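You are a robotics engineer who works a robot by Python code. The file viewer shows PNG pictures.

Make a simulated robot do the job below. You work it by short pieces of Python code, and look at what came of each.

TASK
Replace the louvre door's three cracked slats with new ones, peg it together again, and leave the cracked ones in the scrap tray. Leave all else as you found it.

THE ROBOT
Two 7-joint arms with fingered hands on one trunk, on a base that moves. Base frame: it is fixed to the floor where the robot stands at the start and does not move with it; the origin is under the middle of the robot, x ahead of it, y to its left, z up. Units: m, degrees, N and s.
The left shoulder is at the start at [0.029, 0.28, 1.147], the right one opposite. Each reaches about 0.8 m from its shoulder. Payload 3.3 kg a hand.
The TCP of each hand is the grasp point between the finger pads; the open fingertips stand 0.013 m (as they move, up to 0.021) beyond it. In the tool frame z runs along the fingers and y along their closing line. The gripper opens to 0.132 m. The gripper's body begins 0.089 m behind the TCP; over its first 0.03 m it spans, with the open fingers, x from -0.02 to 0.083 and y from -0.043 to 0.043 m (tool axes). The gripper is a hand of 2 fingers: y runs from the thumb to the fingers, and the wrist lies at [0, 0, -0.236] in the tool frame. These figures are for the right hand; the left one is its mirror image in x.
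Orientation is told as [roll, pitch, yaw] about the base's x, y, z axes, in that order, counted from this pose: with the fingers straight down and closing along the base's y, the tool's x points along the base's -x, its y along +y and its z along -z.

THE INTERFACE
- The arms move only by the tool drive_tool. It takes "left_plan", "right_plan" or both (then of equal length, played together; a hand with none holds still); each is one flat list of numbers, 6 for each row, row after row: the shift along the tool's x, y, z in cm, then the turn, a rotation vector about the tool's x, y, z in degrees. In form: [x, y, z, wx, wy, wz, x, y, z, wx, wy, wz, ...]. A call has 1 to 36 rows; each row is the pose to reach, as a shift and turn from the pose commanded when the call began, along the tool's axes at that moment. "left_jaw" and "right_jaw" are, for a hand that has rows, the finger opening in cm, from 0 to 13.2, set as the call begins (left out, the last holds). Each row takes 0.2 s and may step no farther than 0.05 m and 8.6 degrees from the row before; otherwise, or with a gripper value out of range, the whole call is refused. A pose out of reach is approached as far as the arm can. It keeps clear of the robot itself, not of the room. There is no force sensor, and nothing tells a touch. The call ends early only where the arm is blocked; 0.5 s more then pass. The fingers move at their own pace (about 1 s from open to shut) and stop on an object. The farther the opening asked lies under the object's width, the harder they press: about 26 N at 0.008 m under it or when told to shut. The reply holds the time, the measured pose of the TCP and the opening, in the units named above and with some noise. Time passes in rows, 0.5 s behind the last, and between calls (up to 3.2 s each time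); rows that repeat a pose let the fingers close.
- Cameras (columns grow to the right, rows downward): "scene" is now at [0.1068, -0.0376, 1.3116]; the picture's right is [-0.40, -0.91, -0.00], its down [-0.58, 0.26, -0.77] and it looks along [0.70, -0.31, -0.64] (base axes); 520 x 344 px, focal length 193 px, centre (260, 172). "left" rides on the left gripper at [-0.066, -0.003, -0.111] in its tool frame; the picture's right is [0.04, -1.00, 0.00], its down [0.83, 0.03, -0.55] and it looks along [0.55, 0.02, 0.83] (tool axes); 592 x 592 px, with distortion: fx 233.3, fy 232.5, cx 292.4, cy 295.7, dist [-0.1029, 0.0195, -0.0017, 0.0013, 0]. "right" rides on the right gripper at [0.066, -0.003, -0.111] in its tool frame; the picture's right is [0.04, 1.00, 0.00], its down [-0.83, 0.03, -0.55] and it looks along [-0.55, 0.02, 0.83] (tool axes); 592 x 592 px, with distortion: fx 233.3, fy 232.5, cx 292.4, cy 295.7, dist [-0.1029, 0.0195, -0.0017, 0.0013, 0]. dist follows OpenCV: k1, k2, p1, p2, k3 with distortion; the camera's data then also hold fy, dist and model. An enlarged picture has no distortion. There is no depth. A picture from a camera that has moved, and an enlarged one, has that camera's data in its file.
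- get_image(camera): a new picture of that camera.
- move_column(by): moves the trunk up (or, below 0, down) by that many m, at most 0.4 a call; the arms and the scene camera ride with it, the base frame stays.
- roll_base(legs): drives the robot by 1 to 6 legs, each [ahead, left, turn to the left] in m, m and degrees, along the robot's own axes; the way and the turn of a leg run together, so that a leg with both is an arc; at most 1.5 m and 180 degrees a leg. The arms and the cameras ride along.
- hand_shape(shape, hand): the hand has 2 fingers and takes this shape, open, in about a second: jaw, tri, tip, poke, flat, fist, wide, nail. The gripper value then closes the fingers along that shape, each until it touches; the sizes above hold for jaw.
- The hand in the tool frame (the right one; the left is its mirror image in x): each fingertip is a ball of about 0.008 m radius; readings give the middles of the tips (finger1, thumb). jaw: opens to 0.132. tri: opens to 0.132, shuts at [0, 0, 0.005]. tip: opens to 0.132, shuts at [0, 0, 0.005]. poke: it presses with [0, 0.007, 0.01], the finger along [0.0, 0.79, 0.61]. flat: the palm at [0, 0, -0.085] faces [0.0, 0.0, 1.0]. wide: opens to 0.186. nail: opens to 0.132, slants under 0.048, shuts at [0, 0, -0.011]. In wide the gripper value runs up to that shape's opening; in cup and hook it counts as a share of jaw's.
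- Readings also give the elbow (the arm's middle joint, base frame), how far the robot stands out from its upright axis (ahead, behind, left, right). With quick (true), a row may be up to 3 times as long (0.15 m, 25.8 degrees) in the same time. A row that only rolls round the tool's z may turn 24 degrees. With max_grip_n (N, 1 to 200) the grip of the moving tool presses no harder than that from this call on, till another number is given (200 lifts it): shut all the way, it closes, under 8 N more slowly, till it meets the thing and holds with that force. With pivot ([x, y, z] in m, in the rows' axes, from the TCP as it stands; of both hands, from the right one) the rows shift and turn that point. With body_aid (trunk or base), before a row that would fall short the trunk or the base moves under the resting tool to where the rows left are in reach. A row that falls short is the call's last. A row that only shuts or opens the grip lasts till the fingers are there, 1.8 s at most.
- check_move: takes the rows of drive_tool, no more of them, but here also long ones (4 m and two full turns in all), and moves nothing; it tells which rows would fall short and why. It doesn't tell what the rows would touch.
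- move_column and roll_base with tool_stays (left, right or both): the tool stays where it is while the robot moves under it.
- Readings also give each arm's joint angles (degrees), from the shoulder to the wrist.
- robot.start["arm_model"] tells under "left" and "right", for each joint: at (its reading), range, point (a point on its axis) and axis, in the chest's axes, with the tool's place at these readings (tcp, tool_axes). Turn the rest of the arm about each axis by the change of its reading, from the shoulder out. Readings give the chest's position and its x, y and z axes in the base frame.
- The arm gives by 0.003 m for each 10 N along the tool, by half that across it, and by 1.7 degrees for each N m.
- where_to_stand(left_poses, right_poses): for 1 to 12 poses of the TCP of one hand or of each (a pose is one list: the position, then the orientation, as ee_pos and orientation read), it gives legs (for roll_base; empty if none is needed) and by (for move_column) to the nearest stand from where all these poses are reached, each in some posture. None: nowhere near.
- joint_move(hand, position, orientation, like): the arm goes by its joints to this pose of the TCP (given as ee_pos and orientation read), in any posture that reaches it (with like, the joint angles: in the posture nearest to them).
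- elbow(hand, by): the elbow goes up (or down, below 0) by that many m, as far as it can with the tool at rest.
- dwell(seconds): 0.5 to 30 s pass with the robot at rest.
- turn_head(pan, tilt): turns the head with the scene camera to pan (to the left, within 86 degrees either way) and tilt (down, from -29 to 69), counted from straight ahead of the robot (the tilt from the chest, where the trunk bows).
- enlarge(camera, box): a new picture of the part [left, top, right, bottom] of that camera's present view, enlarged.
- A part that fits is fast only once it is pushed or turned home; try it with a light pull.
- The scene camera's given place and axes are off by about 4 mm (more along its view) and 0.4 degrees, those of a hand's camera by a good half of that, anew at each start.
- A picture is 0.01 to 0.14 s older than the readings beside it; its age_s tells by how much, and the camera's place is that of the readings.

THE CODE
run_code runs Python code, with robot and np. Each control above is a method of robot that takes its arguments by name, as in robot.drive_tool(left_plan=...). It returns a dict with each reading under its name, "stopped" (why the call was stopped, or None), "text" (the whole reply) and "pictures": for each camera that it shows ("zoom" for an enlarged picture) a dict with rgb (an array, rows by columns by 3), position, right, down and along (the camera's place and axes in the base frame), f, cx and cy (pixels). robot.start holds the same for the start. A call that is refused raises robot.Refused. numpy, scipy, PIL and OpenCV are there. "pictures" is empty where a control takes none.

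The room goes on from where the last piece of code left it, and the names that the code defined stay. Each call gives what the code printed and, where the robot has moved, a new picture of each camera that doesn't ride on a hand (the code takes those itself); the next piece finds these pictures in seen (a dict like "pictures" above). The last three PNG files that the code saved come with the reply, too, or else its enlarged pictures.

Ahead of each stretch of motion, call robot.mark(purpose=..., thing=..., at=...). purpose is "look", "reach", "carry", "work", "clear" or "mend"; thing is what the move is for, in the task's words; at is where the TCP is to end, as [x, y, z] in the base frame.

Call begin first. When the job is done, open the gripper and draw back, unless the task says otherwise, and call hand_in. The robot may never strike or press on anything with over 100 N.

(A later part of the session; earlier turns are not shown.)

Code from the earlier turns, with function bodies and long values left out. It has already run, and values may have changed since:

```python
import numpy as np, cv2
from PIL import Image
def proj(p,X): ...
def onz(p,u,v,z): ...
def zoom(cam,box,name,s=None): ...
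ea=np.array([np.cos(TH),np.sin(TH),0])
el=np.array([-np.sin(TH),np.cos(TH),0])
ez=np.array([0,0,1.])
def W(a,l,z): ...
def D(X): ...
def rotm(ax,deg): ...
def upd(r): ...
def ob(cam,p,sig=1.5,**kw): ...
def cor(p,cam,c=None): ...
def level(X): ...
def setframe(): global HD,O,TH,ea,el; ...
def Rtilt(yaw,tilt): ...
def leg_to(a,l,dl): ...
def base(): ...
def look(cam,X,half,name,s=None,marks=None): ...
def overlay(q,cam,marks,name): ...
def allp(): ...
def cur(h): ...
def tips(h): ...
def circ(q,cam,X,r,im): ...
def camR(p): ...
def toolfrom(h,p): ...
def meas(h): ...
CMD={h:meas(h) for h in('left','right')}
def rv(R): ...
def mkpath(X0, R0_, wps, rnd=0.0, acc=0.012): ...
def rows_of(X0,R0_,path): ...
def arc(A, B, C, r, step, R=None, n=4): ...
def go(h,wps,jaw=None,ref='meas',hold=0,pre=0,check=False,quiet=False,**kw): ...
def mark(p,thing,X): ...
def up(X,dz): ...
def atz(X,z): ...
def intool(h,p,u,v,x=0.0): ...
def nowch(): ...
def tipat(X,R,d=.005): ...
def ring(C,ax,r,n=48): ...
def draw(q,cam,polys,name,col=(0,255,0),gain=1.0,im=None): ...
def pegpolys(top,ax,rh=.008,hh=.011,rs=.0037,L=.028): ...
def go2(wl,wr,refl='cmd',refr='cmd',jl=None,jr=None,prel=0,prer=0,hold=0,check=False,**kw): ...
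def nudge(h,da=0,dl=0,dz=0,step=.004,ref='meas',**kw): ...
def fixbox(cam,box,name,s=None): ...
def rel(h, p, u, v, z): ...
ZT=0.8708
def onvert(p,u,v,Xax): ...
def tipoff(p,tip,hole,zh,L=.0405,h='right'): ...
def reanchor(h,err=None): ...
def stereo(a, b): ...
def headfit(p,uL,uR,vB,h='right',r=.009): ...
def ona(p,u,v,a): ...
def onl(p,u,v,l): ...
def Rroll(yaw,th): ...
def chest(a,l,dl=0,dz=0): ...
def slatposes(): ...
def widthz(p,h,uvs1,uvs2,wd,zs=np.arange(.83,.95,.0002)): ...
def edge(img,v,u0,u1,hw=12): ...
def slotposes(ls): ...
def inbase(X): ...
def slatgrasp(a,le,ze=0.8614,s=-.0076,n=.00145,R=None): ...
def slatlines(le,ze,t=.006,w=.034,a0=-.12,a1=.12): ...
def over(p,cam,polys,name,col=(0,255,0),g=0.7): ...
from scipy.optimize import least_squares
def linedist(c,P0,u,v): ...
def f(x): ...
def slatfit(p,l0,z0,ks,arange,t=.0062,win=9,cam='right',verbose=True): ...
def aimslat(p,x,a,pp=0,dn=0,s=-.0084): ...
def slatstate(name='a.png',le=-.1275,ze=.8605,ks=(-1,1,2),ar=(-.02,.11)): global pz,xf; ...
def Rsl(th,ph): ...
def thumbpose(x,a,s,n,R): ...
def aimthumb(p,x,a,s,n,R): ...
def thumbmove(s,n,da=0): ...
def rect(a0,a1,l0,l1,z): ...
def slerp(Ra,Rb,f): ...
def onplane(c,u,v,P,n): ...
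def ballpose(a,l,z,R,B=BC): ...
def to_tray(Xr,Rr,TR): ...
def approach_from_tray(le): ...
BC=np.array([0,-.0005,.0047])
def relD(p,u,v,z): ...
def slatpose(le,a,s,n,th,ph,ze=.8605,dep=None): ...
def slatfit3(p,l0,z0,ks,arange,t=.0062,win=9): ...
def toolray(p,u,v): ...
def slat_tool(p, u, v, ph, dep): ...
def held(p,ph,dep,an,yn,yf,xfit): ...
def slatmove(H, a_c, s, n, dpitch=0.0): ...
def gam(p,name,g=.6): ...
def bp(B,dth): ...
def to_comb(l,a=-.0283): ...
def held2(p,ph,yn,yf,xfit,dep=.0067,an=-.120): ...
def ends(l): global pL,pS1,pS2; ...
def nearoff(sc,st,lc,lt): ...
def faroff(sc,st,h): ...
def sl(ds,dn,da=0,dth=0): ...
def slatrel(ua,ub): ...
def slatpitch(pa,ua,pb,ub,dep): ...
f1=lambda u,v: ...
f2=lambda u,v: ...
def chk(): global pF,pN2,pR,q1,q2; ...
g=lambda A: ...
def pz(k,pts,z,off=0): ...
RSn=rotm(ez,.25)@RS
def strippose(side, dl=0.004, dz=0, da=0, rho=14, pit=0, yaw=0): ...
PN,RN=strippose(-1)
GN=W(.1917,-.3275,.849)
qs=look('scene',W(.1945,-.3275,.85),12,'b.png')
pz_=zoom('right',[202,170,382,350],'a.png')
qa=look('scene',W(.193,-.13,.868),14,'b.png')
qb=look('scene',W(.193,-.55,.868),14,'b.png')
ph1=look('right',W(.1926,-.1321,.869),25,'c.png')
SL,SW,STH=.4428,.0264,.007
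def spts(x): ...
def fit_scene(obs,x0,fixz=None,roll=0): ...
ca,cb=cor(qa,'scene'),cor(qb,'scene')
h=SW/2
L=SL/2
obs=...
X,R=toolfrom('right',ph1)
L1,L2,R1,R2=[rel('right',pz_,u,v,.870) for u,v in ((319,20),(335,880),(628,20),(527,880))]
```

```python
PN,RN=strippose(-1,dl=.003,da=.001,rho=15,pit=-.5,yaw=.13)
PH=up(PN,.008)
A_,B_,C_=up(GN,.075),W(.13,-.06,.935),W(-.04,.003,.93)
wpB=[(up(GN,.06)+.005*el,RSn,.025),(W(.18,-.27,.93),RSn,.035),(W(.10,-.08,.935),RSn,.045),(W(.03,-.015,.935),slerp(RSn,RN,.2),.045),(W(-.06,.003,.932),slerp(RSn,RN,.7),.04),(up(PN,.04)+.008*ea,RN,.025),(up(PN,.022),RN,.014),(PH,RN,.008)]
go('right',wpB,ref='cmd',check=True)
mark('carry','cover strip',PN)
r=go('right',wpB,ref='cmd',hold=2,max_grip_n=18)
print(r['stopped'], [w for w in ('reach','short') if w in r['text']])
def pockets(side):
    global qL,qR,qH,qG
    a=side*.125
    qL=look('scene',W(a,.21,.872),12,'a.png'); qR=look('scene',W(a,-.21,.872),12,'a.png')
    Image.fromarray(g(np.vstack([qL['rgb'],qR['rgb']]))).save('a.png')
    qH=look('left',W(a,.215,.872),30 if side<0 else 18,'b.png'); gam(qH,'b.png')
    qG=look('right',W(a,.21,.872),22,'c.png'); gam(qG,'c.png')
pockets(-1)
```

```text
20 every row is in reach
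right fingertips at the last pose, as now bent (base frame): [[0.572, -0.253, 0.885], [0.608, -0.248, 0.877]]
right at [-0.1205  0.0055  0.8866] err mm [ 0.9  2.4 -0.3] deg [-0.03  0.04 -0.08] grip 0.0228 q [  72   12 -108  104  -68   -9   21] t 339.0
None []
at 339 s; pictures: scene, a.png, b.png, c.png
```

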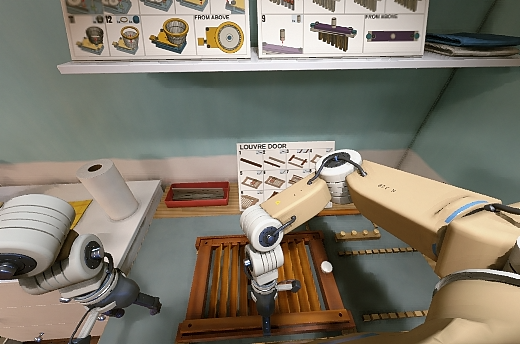

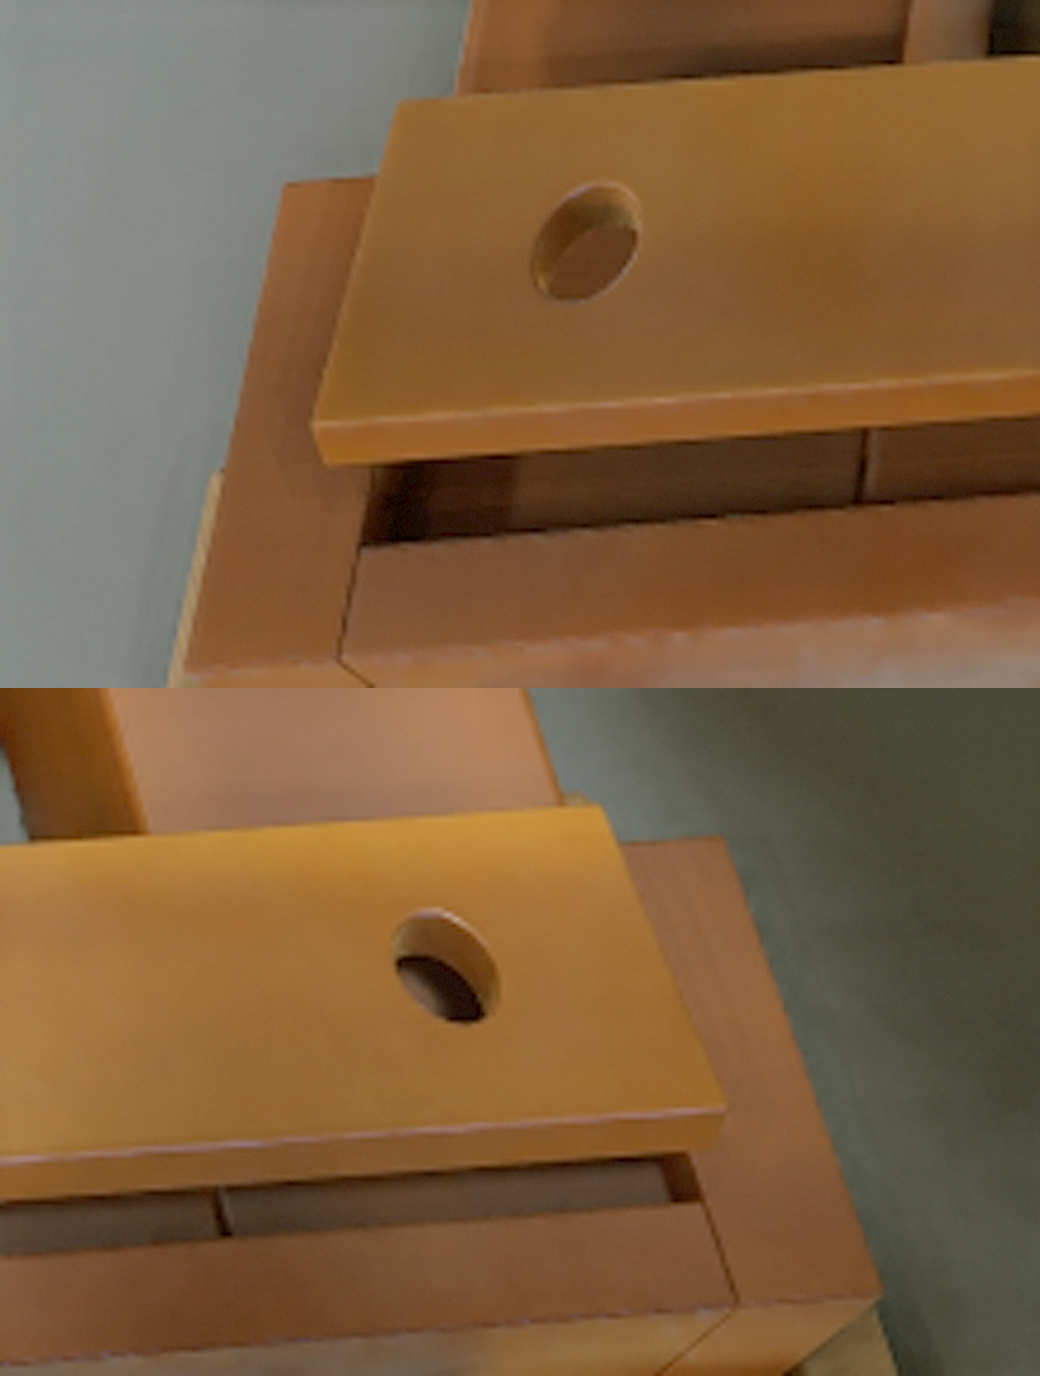

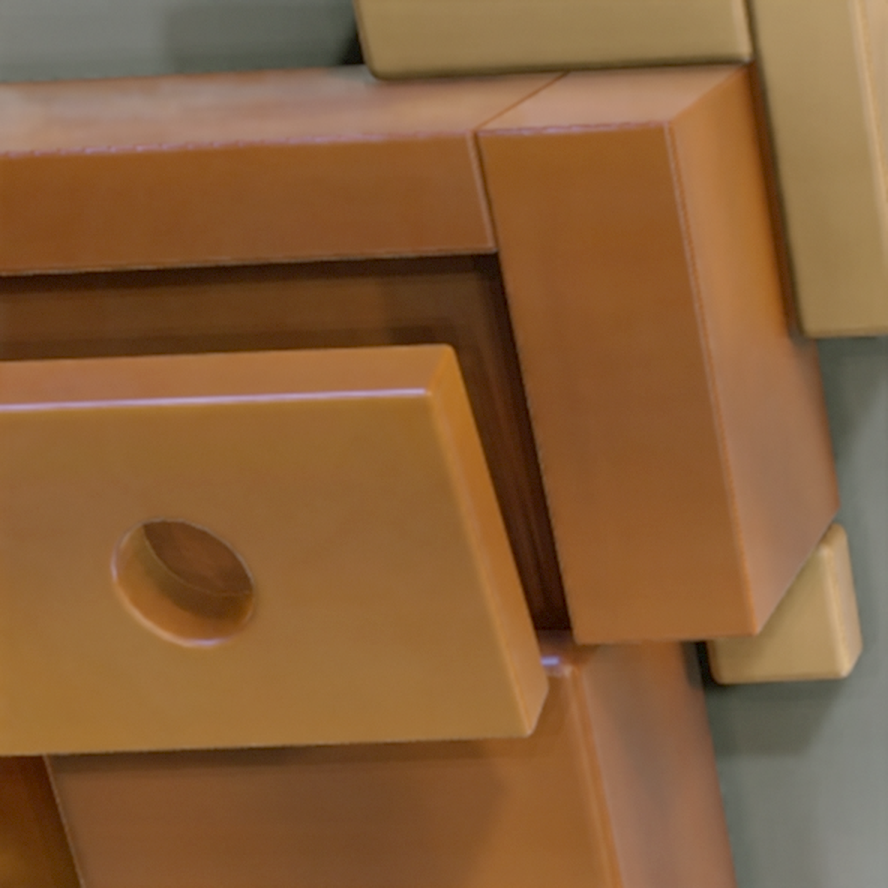

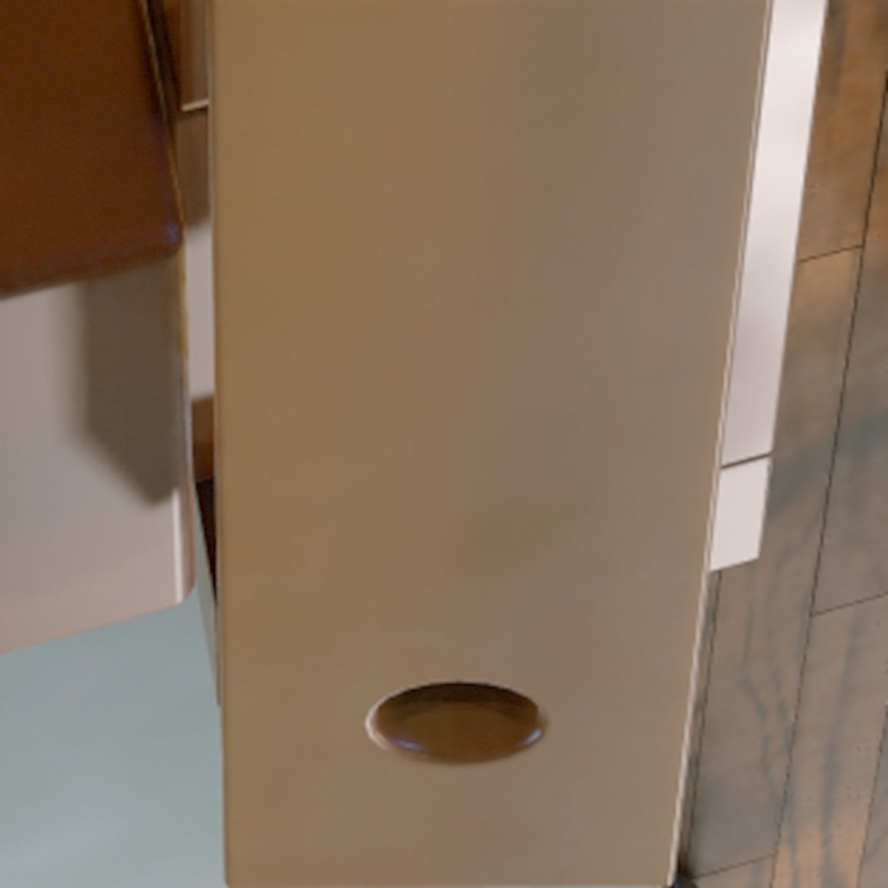

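```python
def relfit(views,x0,roll,wr=3,free_len=False):
    # views: (pic,cam,(refX,ref_uv),[((a,l,z),uv),...])
    obs=[]
    for p,cam,(rX,ruv),pts in views:
        c=cor(p,cam); sh=proj(c,rX)[0]-np.array(ruv)
        for q,uv in pts: obs.append((c,q,np.array(uv)+sh))
    def f(x):
        P=spts(x); o=[]
        for c,(a,l,z),uv in obs: o+=list(proj(c,P(a,l+np.sign(l)*x[6],z))[0]-uv)
        return o+[(x[5]-roll)*wr,x[6]*(1e3 if free_len else 2e4)]
    s=least_squares(f,list(x0)+[0],x_scale=[.001]*3+[.2]*3+[.001]); x=s.x
    print('centre',x[:3].round(4),'yaw,pitch,roll',x[3:6].round(2),'dL',round(x[6]*1e3,2),'rms',np.sqrt(np.mean(s.fun**2)).round(2))
    P=spts(x); side=np.sign(x[0])
    for nm,l in (('L',SL/2+x[6]),('R',-SL/2-x[6])):
        print(nm,'inner bottom',(D(P(-side*SW/2,l,-STH))*1e3).round(1),'outer bottom',(D(P(side*SW/2,l,-STH))*1e3).round(1))
    return x
NLc,NRc=W(-.1382,.2214,ZT),W(-.1372,-.222,ZT)
cL=cor(qL,'scene'); o_=onz(cL,340,658,ZT)-onz(cL,361,546,ZT); print(D(NLc+o_))
print('pocket now',D(onz(cL,361,546,ZT)),D(onz(cor(qR,'scene'),700,514,ZT)))
h=SW/2; L=SL/2; H=.2008
views=[(qL,'scene',(NLc,(361,546)),[((-h,L,0),(313,422)),((-h,L,-STH),(326,464)),((h,L,0),(398,102)),((0,H,0),(586,241))]),
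(qH,'left',(NLc,(496,252)),[((-h,L,0),(430,391)),((-h,L,-STH),(452,345)),((h,L,0),(530,737)),((0,H,0),(184,582))]),
(qG,'right',(NLc+o_,(771,455)),[((-h,L,0),(674,886)),((h,L,0),(226,886)),((0,H,0),(457,722))]),
(qR,'scene',(NRc,(700,514)),[((-h,-L,0),(724,419)),((-h,-L,-STH),(714,457)),((h,-L,0),(598,116)),((0,-H,0),(446,278))])]
x=relfit(views,[-.122,0,.887,0,0,15],15)
x=relfit(views,[-.122,0,.887,0,0,15],15,free_len=True)
```

```text
[-0.1461  0.2213  0.8708]
pocket now [-0.1382  0.2214  0.8708] [-0.1376 -0.2216  0.8708]
centre [-0.1206 -0.0001  0.8861] yaw,pitch,roll [ 0.01  0.74 14.51] dL -0.05 rms 3.18
L inner bottom [-109.6  221.4  878.9] outer bottom [-135.2  221.3  885.5]
R inner bottom [-109.5 -221.3  873.1] outer bottom [-135.1 -221.4  879.8]
centre [-0.1209  0.0005  0.8875] yaw,pitch,roll [-0.07  0.36 14.51] dL -0.62 rms 3.12
L inner bottom [-109.6  221.3  878.8] outer bottom [-135.2  221.3  885.5]
R inner bottom [-110.1 -220.2  876. ] outer bottom [-135.7 -220.2  882.7]
at 339 s; pictures: none, as the robot has not moved
```

```python
SL=.4416; L=SL/2; H=.20015
X0,R0=CMD['right']; B0=X0+R0@BC
R1=rotm(ez,.13)@rotm(ea,-.36)@rotm(el,-.6)@R0
B1=B0-.00085*ea-.00085*el
mark('carry','cover strip',B1-.009*ez-R1@BC)
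r=go('right',[(B1-.002*ez-R1@BC,R1,.002),(B1-.009*ez-R1@BC,R1,.0025)],ref='cmd',hold=1,max_grip_n=18)
pockets(-1)
```

```text
right at [-0.1214  0.0027  0.8789] err mm [0.8 0.5 1. ] deg [-0.23  0.15 -0.15] grip 0.0226 q [  71   11 -109  103  -67  -10   21] t 340.3
at 340 s; pictures: scene, a.png, b.png, c.png
```

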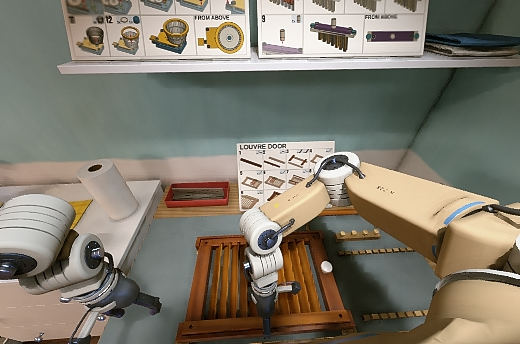

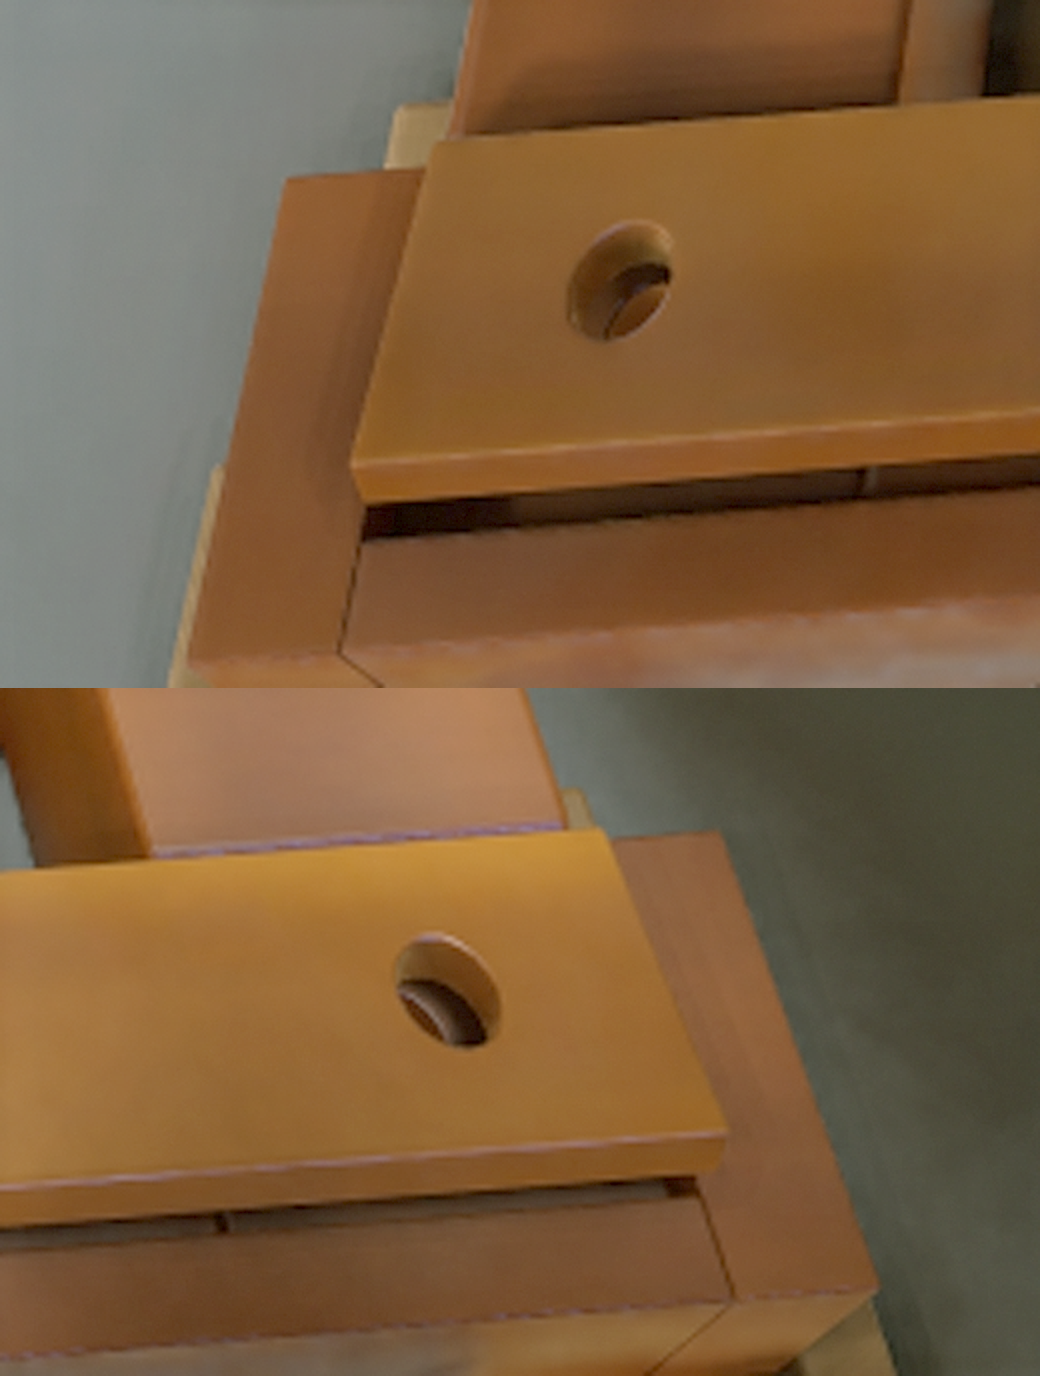

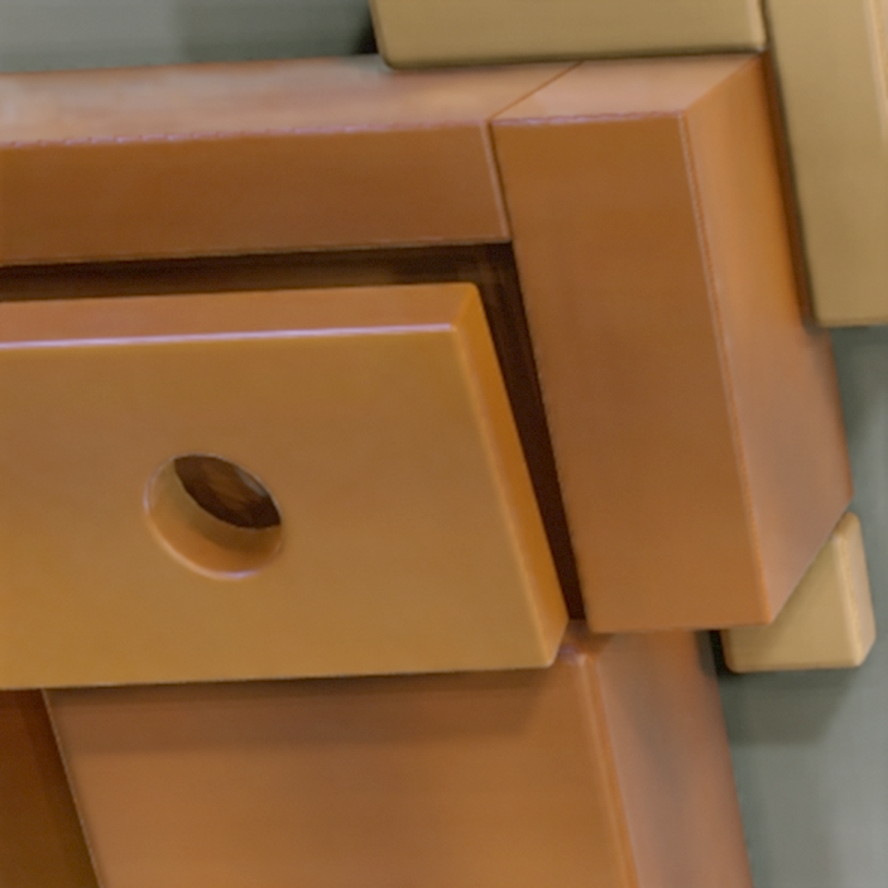

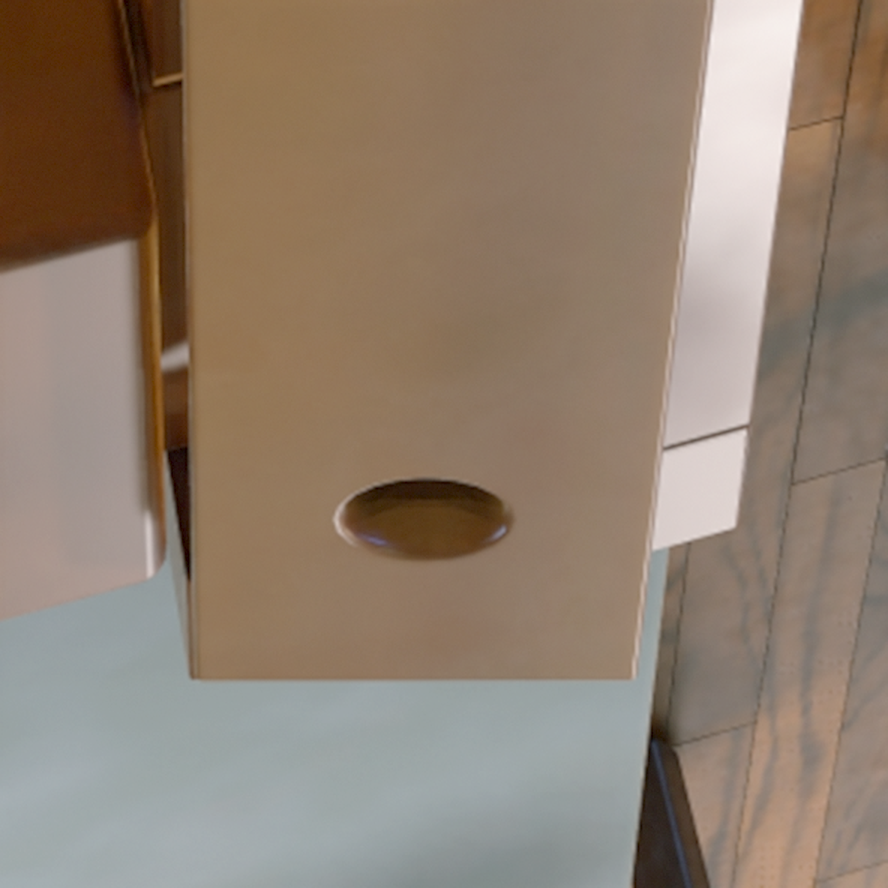

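```python
views=[(qL,'scene',(NLc,(363,542)),[((-h,L,0),(351,464)),((-h,L,-STH),(363,503)),((h,L,0),(434,142)),((0,H,0),(620,280))]),
(qH,'left',(NLc,(511,241)),[((-h,L,0),(455,327)),((-h,L,-STH),(475,284)),((h,L,0),(549,667)),((0,H,0),(213,517))]),
(qG,'right',(NLc+o_,(749,427)),[((-h,L,0),(635,679)),((h,L,0),(192,679)),((0,H,0),(424,519))]),
(qR,'scene',(NRc,(698,508)),[((-h,-L,0),(727,445)),((-h,-L,-STH),(717,483)),((h,-L,0),(600,139)),((0,-H,0),(447,302))])]
x=relfit(views,[-.122,0,.878,0,0,14],14)
```

```text
centre [-0.1223 -0.0009  0.8805] yaw,pitch,roll [-0.03 -0.17 14.02] dL -0.04 rms 3.23
L inner bottom [-111.1  219.8  869.9] outer bottom [-136.7  219.8  876.2]
R inner bottom [-111.3 -221.7  871.1] outer bottom [-136.9 -221.7  877.5]
at 340 s; pictures: none, as the robot has not moved
```

```python
X0,R0=CMD['right']
r=go('right',[(X0+.0011*el+.0003*ea,R0,.001)],ref='cmd',hold=1,max_grip_n=18)
pockets(-1)
pm=zoom('right',[202,170,382,350],'c.png'); gam(pm,'c.png')
```

```text
right at [-0.1213  0.0027  0.8788] err mm [ 0.6 -0.6  0.9] deg [-0.31  0.25 -0.13] grip 0.0226 q [  71   11 -109  103  -67   -9   20] t 341.0
at 341 s; pictures: scene, a.png, b.png, c.png
```

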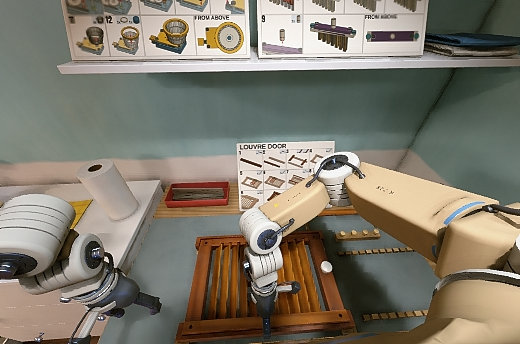

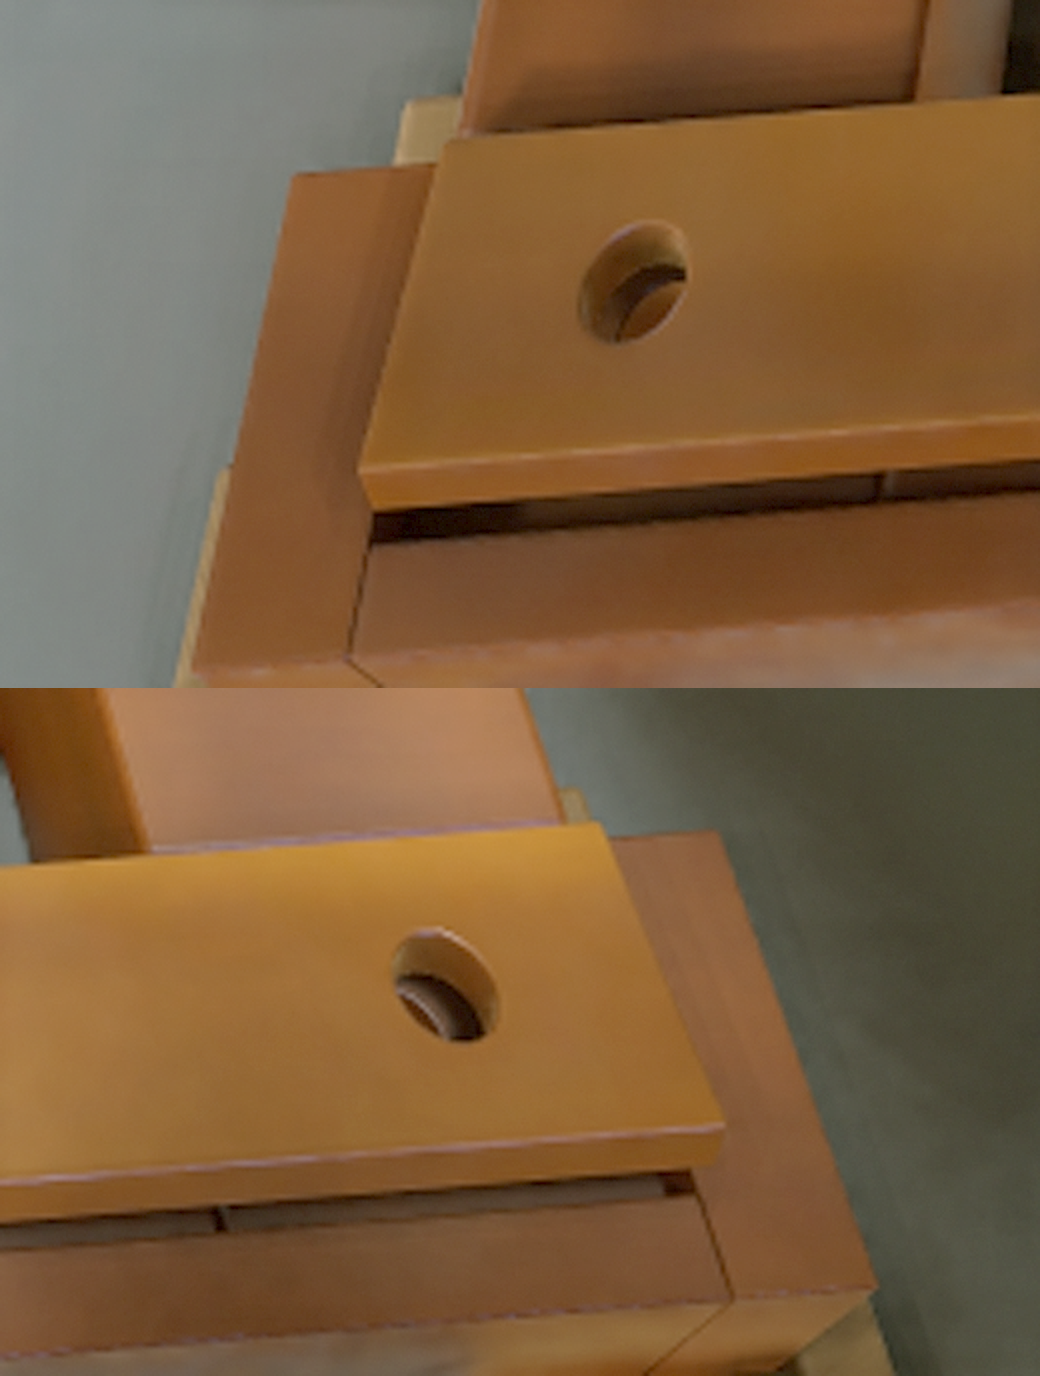

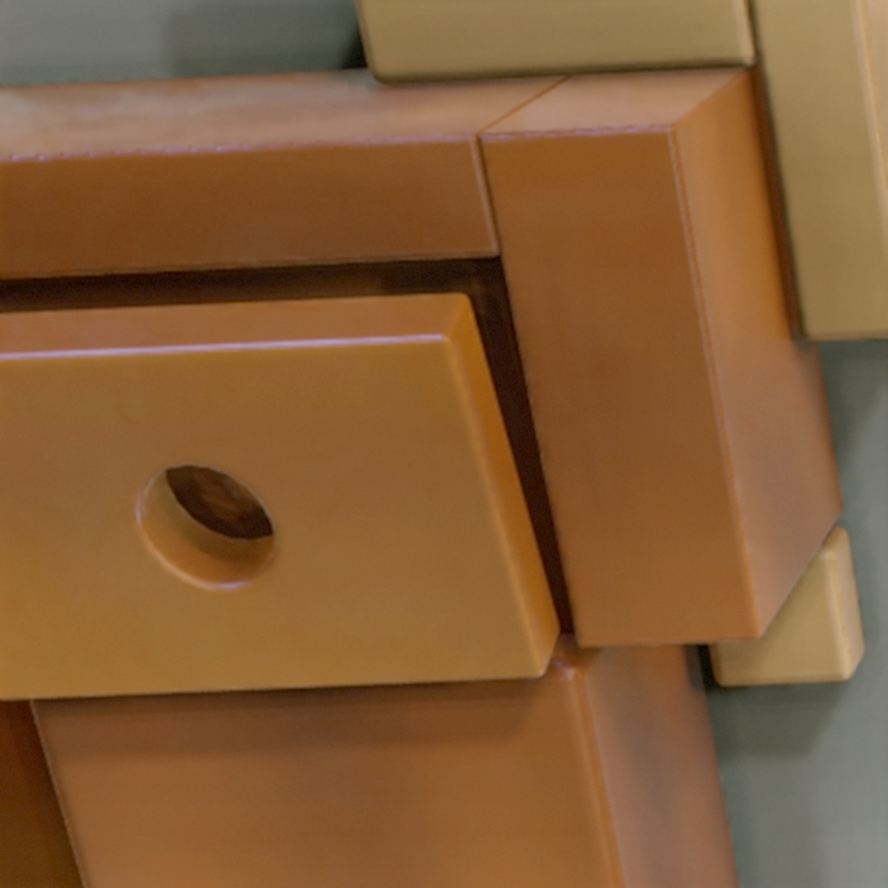

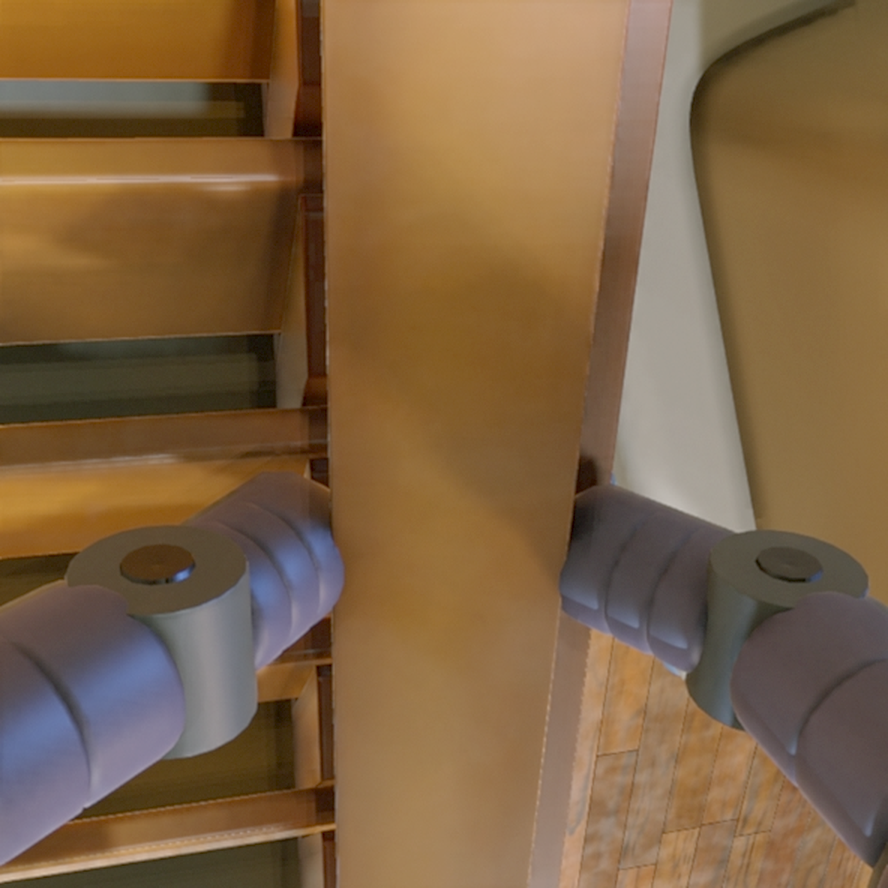

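```python
X0,R0=CMD['right']; F1=np.array([0,.0195,.0058]); P0=X0+R0@F1+.0019*ez+.0003*ea
R1=rotm(el,3.2)@R0
r=go('right',[(X0+.0019*ez,R0,.002),(P0-R1@F1,R1,.002,2)],ref='cmd',hold=1,max_grip_n=18)
pockets(-1)
```

```text
right at [-0.1199  0.0025  0.8788] err mm [ 1.8 -0.8  0.2] deg [-0.29  0.01 -0.06] grip 0.0226 q [  71   12 -108  100  -66   -6   17] t 342.1
at 342 s; pictures: scene, a.png, b.png, c.png
```

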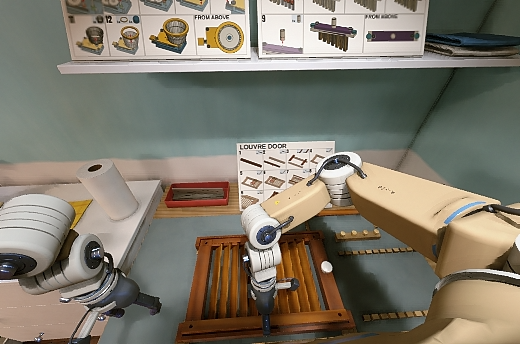

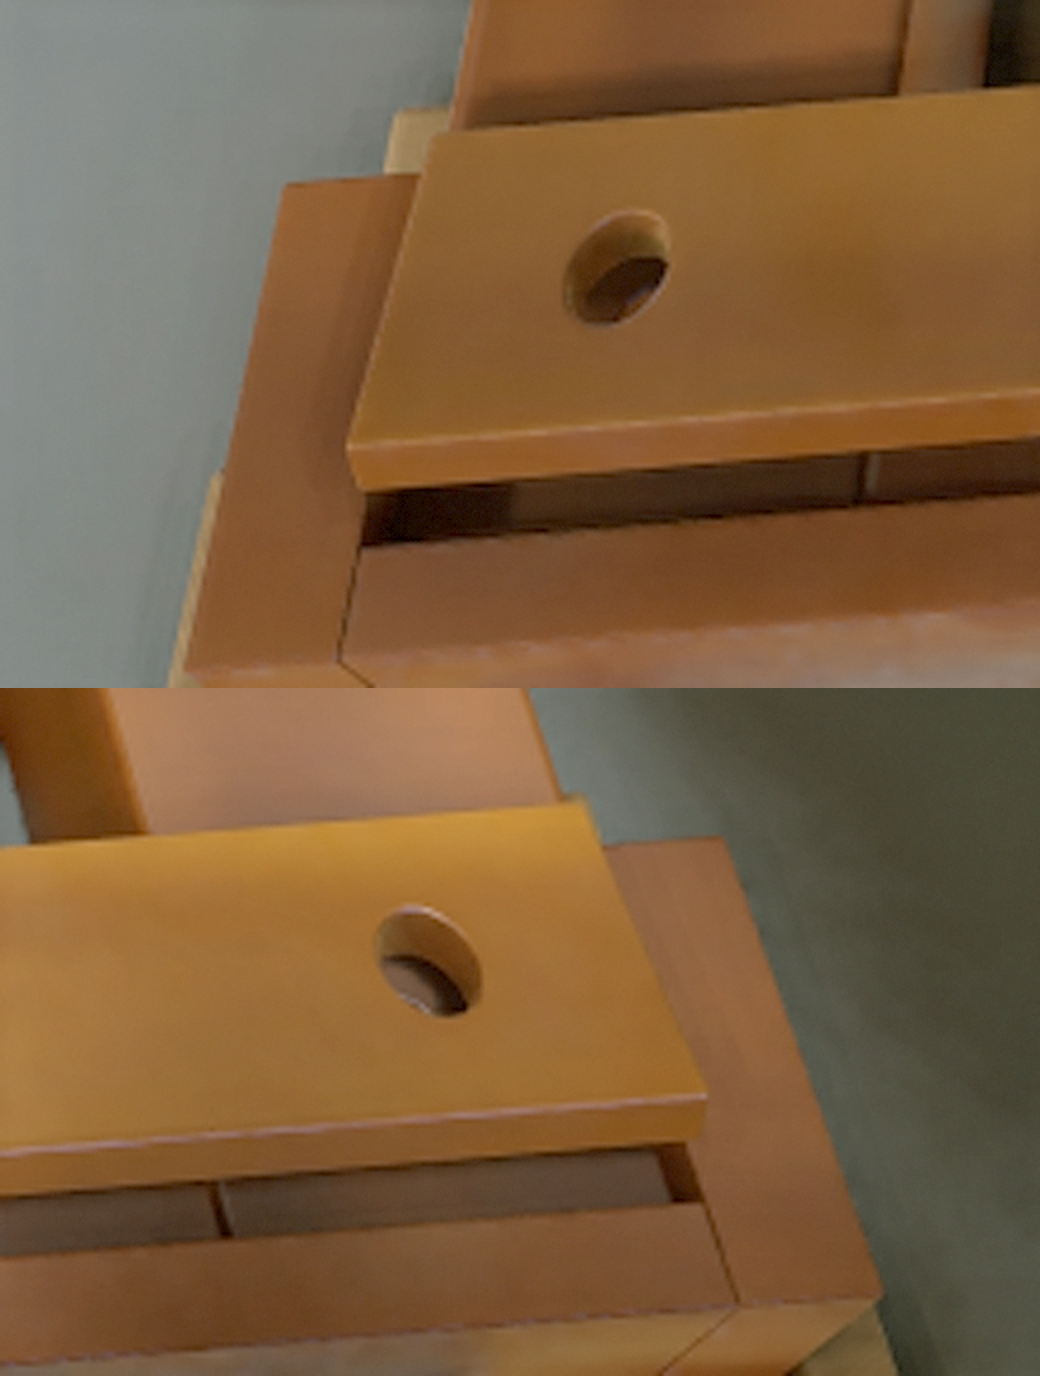

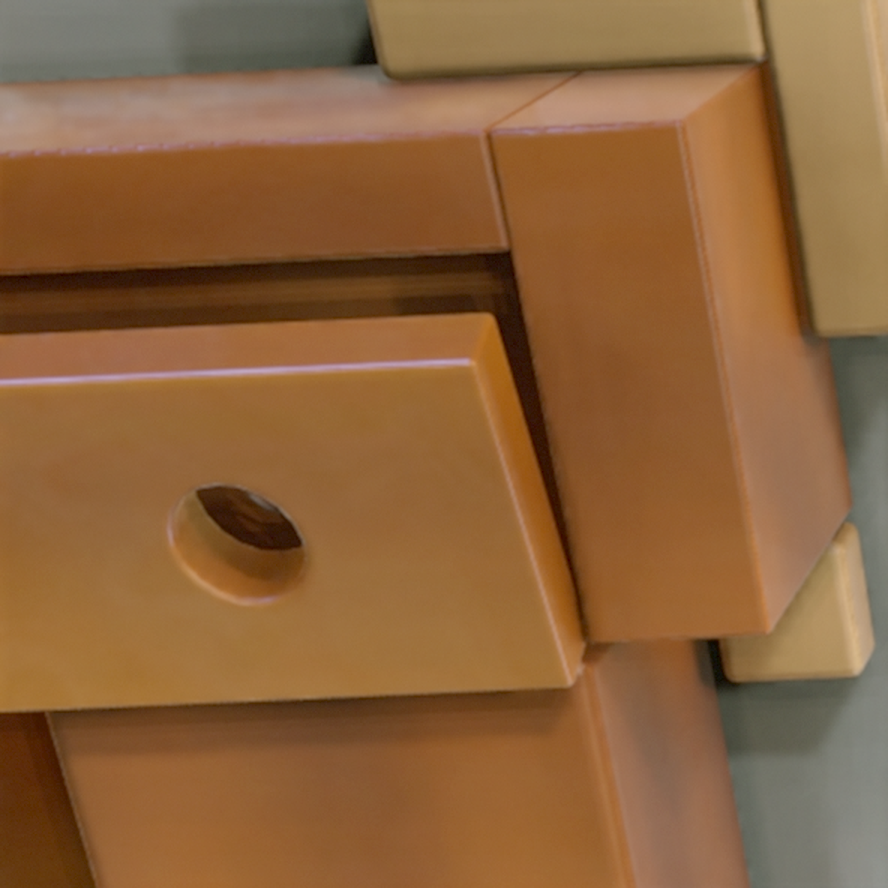

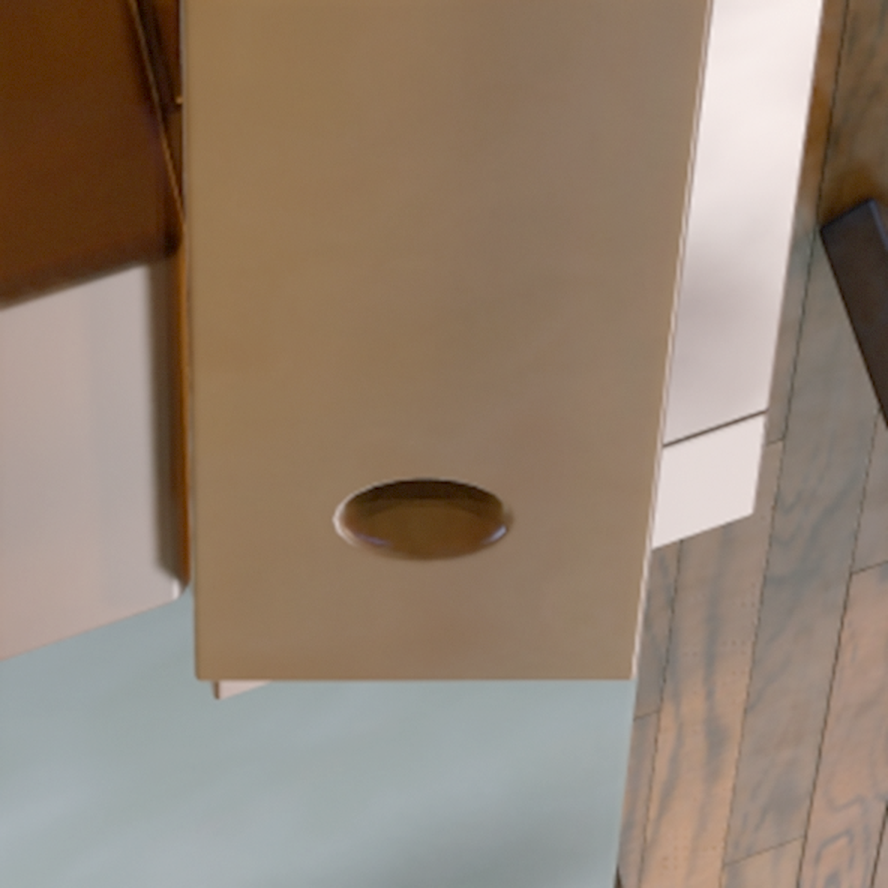

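```python
views=[(qL,'scene',(NLc,(361,546)),[((-h,L,0),(347,447)),((-h,L,-STH),(359,492)),((h,L,0),(430,135)),((0,H,0),(616,267))]),
(qH,'left',(NLc,(509,251)),[((-h,L,0),(472,362)),((-h,L,-STH),(492,314)),((h,L,0),(572,687)),((0,H,0),(237,544))]),
(qG,'right',(NLc+o_,(767,410)),[((-h,L,0),(632,679)),((h,L,0),(197,679)),((0,H,0),(422,519))]),
(qR,'scene',(NRc,(701,514)),[((-h,-L,0),(707,407)),((-h,-L,-STH),(699,452)),((h,-L,0),(587,113)),((0,-H,0),(428,273))])]
x=relfit(views,[-.122,0,.878,0,0,17],17.5)
```

```text
centre [-0.1201  0.      0.88  ] yaw,pitch,roll [ 0.14 -0.33 17.12] dL -0.02 rms 3.07
L inner bottom [-110.1  220.8  868.2] outer bottom [-135.3  220.8  876. ]
R inner bottom [-109.  -220.8  870.7] outer bottom [-134.2 -220.8  878.5]
at 342 s; pictures: none, as the robot has not moved
```

```python
X0,R0=CMD['right']; B0=X0+R0@BC
R1=rotm(ez,-.14)@R0; R2=rotm(ea,.3)@R1; B1=B0-.0014*ea-.0002*el
r=go('right',[(B1+.0004*ez-R1@BC,R1,.002),(B1-.0002*ez-R2@BC,R2,.001)],ref='cmd',hold=1,max_grip_n=18)
pockets(-1)
```

```text
right at [-0.1218  0.0033  0.8785] err mm [1.3 0.2 0. ] deg [-0.04  0.07  0.07] grip 0.0219 q [  71   13 -108  101  -66   -6   17] t 342.8
at 343 s; pictures: scene, a.png, b.png, c.png
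```

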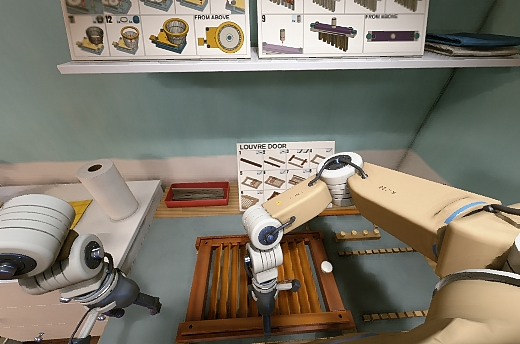

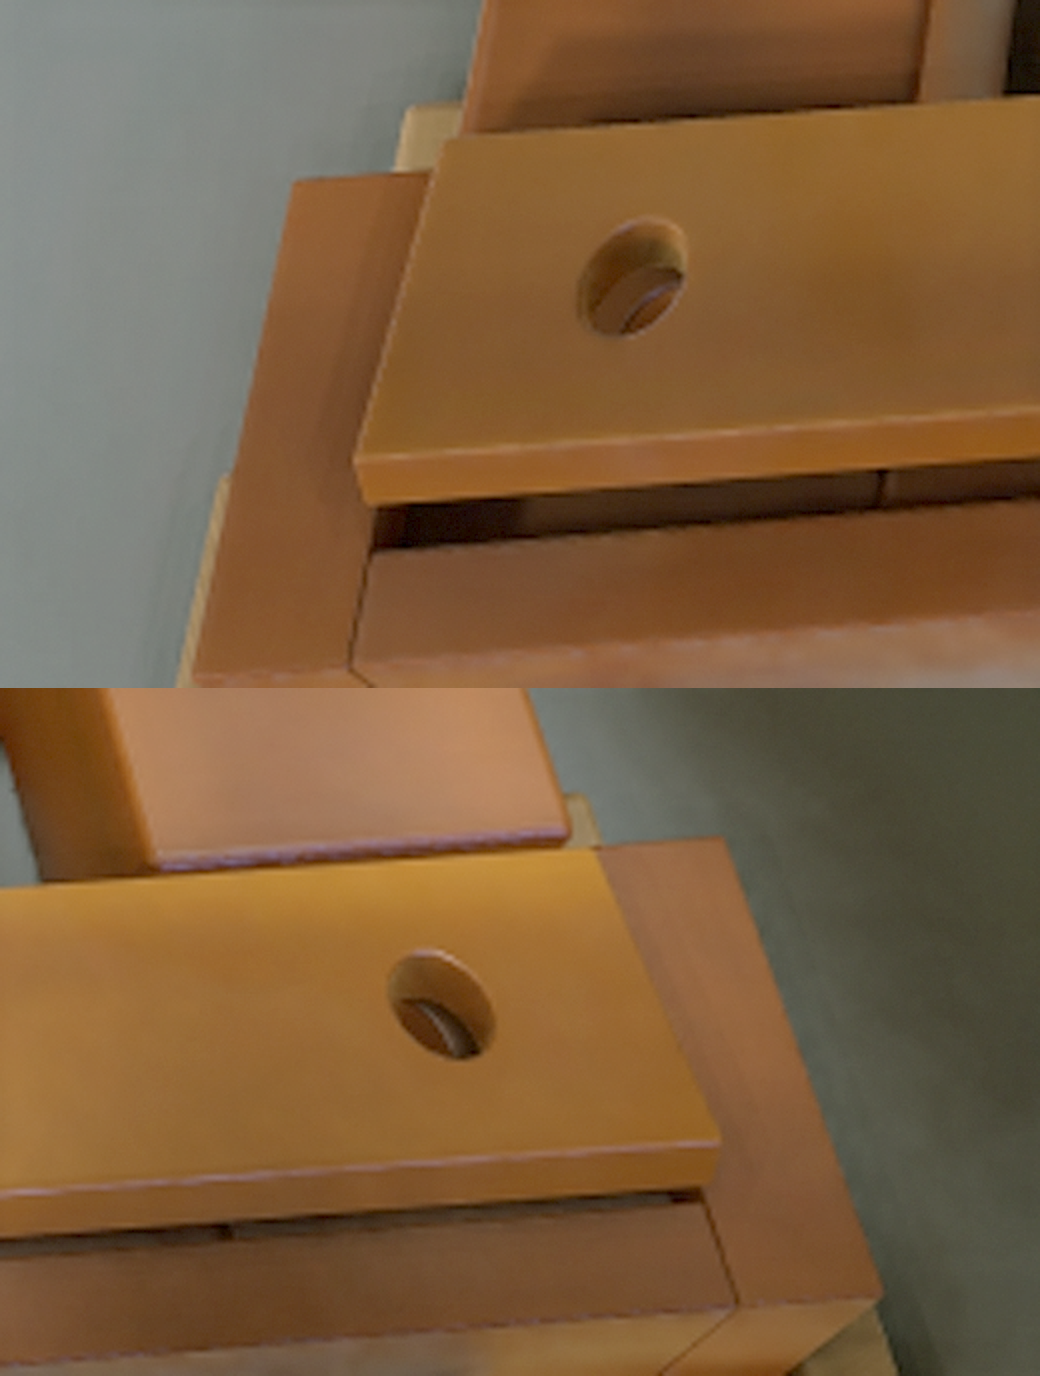

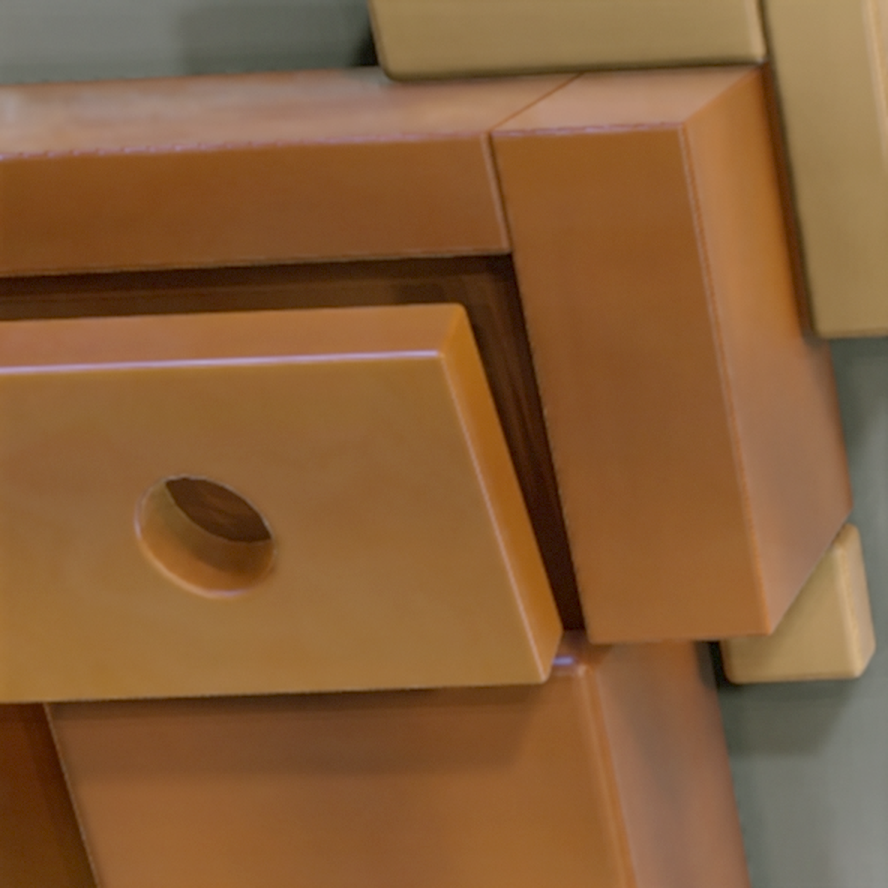

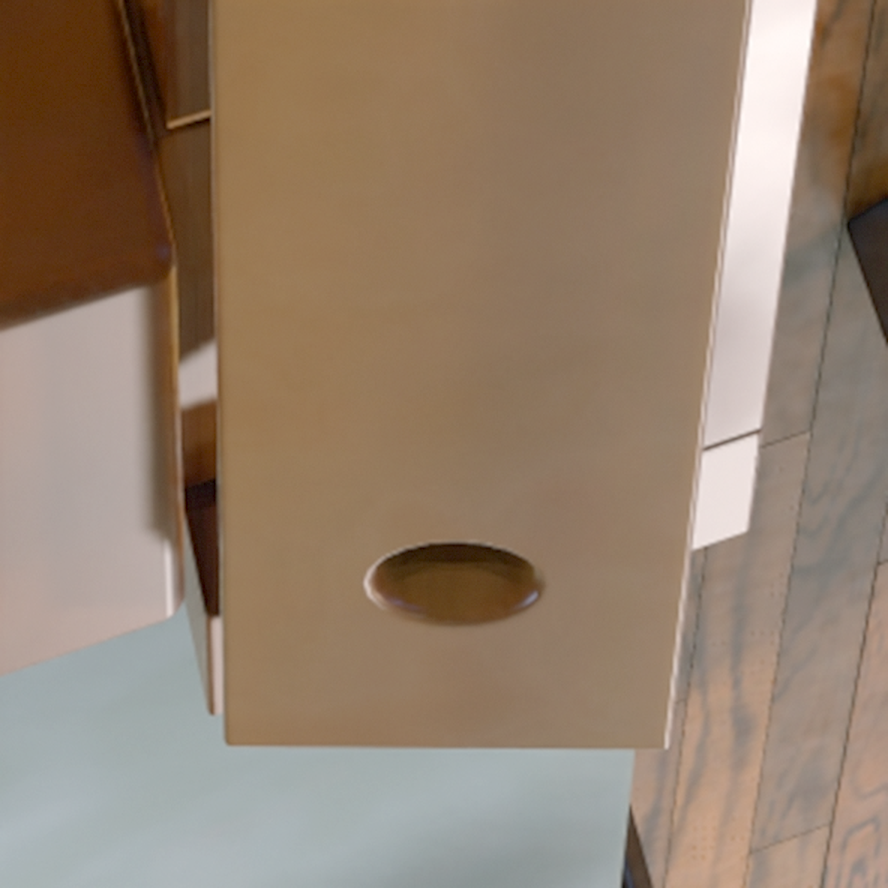

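```python
views=[(qL,'scene',(NLc,(371,552)),[((-h,L,0),(354,461)),((-h,L,-STH),(366,506)),((h,L,0),(442,139)),((0,H,0),(632,277))]),
(qH,'left',(NLc,(510,253)),[((-h,L,0),(441,353)),((-h,L,-STH),(462,304)),((h,L,0),(545,684)),((0,H,0),(204,536))]),
(qG,'right',(NLc+o_,(759,431)),[((-h,L,0),(667,747)),((h,L,0),(226,744)),((0,H,0),(454,584))]),
(qR,'scene',(NRc,(703,514)),[((-h,-L,0),(721,451)),((-h,-L,-STH),(713,496)),((h,-L,0),(597,160)),((0,-H,0),(441,316))])]
x=relfit(views,[-.122,0,.878,0,0,17],17.5)
```

```text
centre [-0.1222 -0.001   0.8799] yaw,pitch,roll [-0.01  0.59 17.47] dL -0.04 rms 3.1
L inner bottom [-111.6  219.9  871.5] outer bottom [-136.8  219.8  879.4]
R inner bottom [-111.7 -221.6  867. ] outer bottom [-136.9 -221.7  874.9]
at 343 s; pictures: none, as the robot has not moved
```

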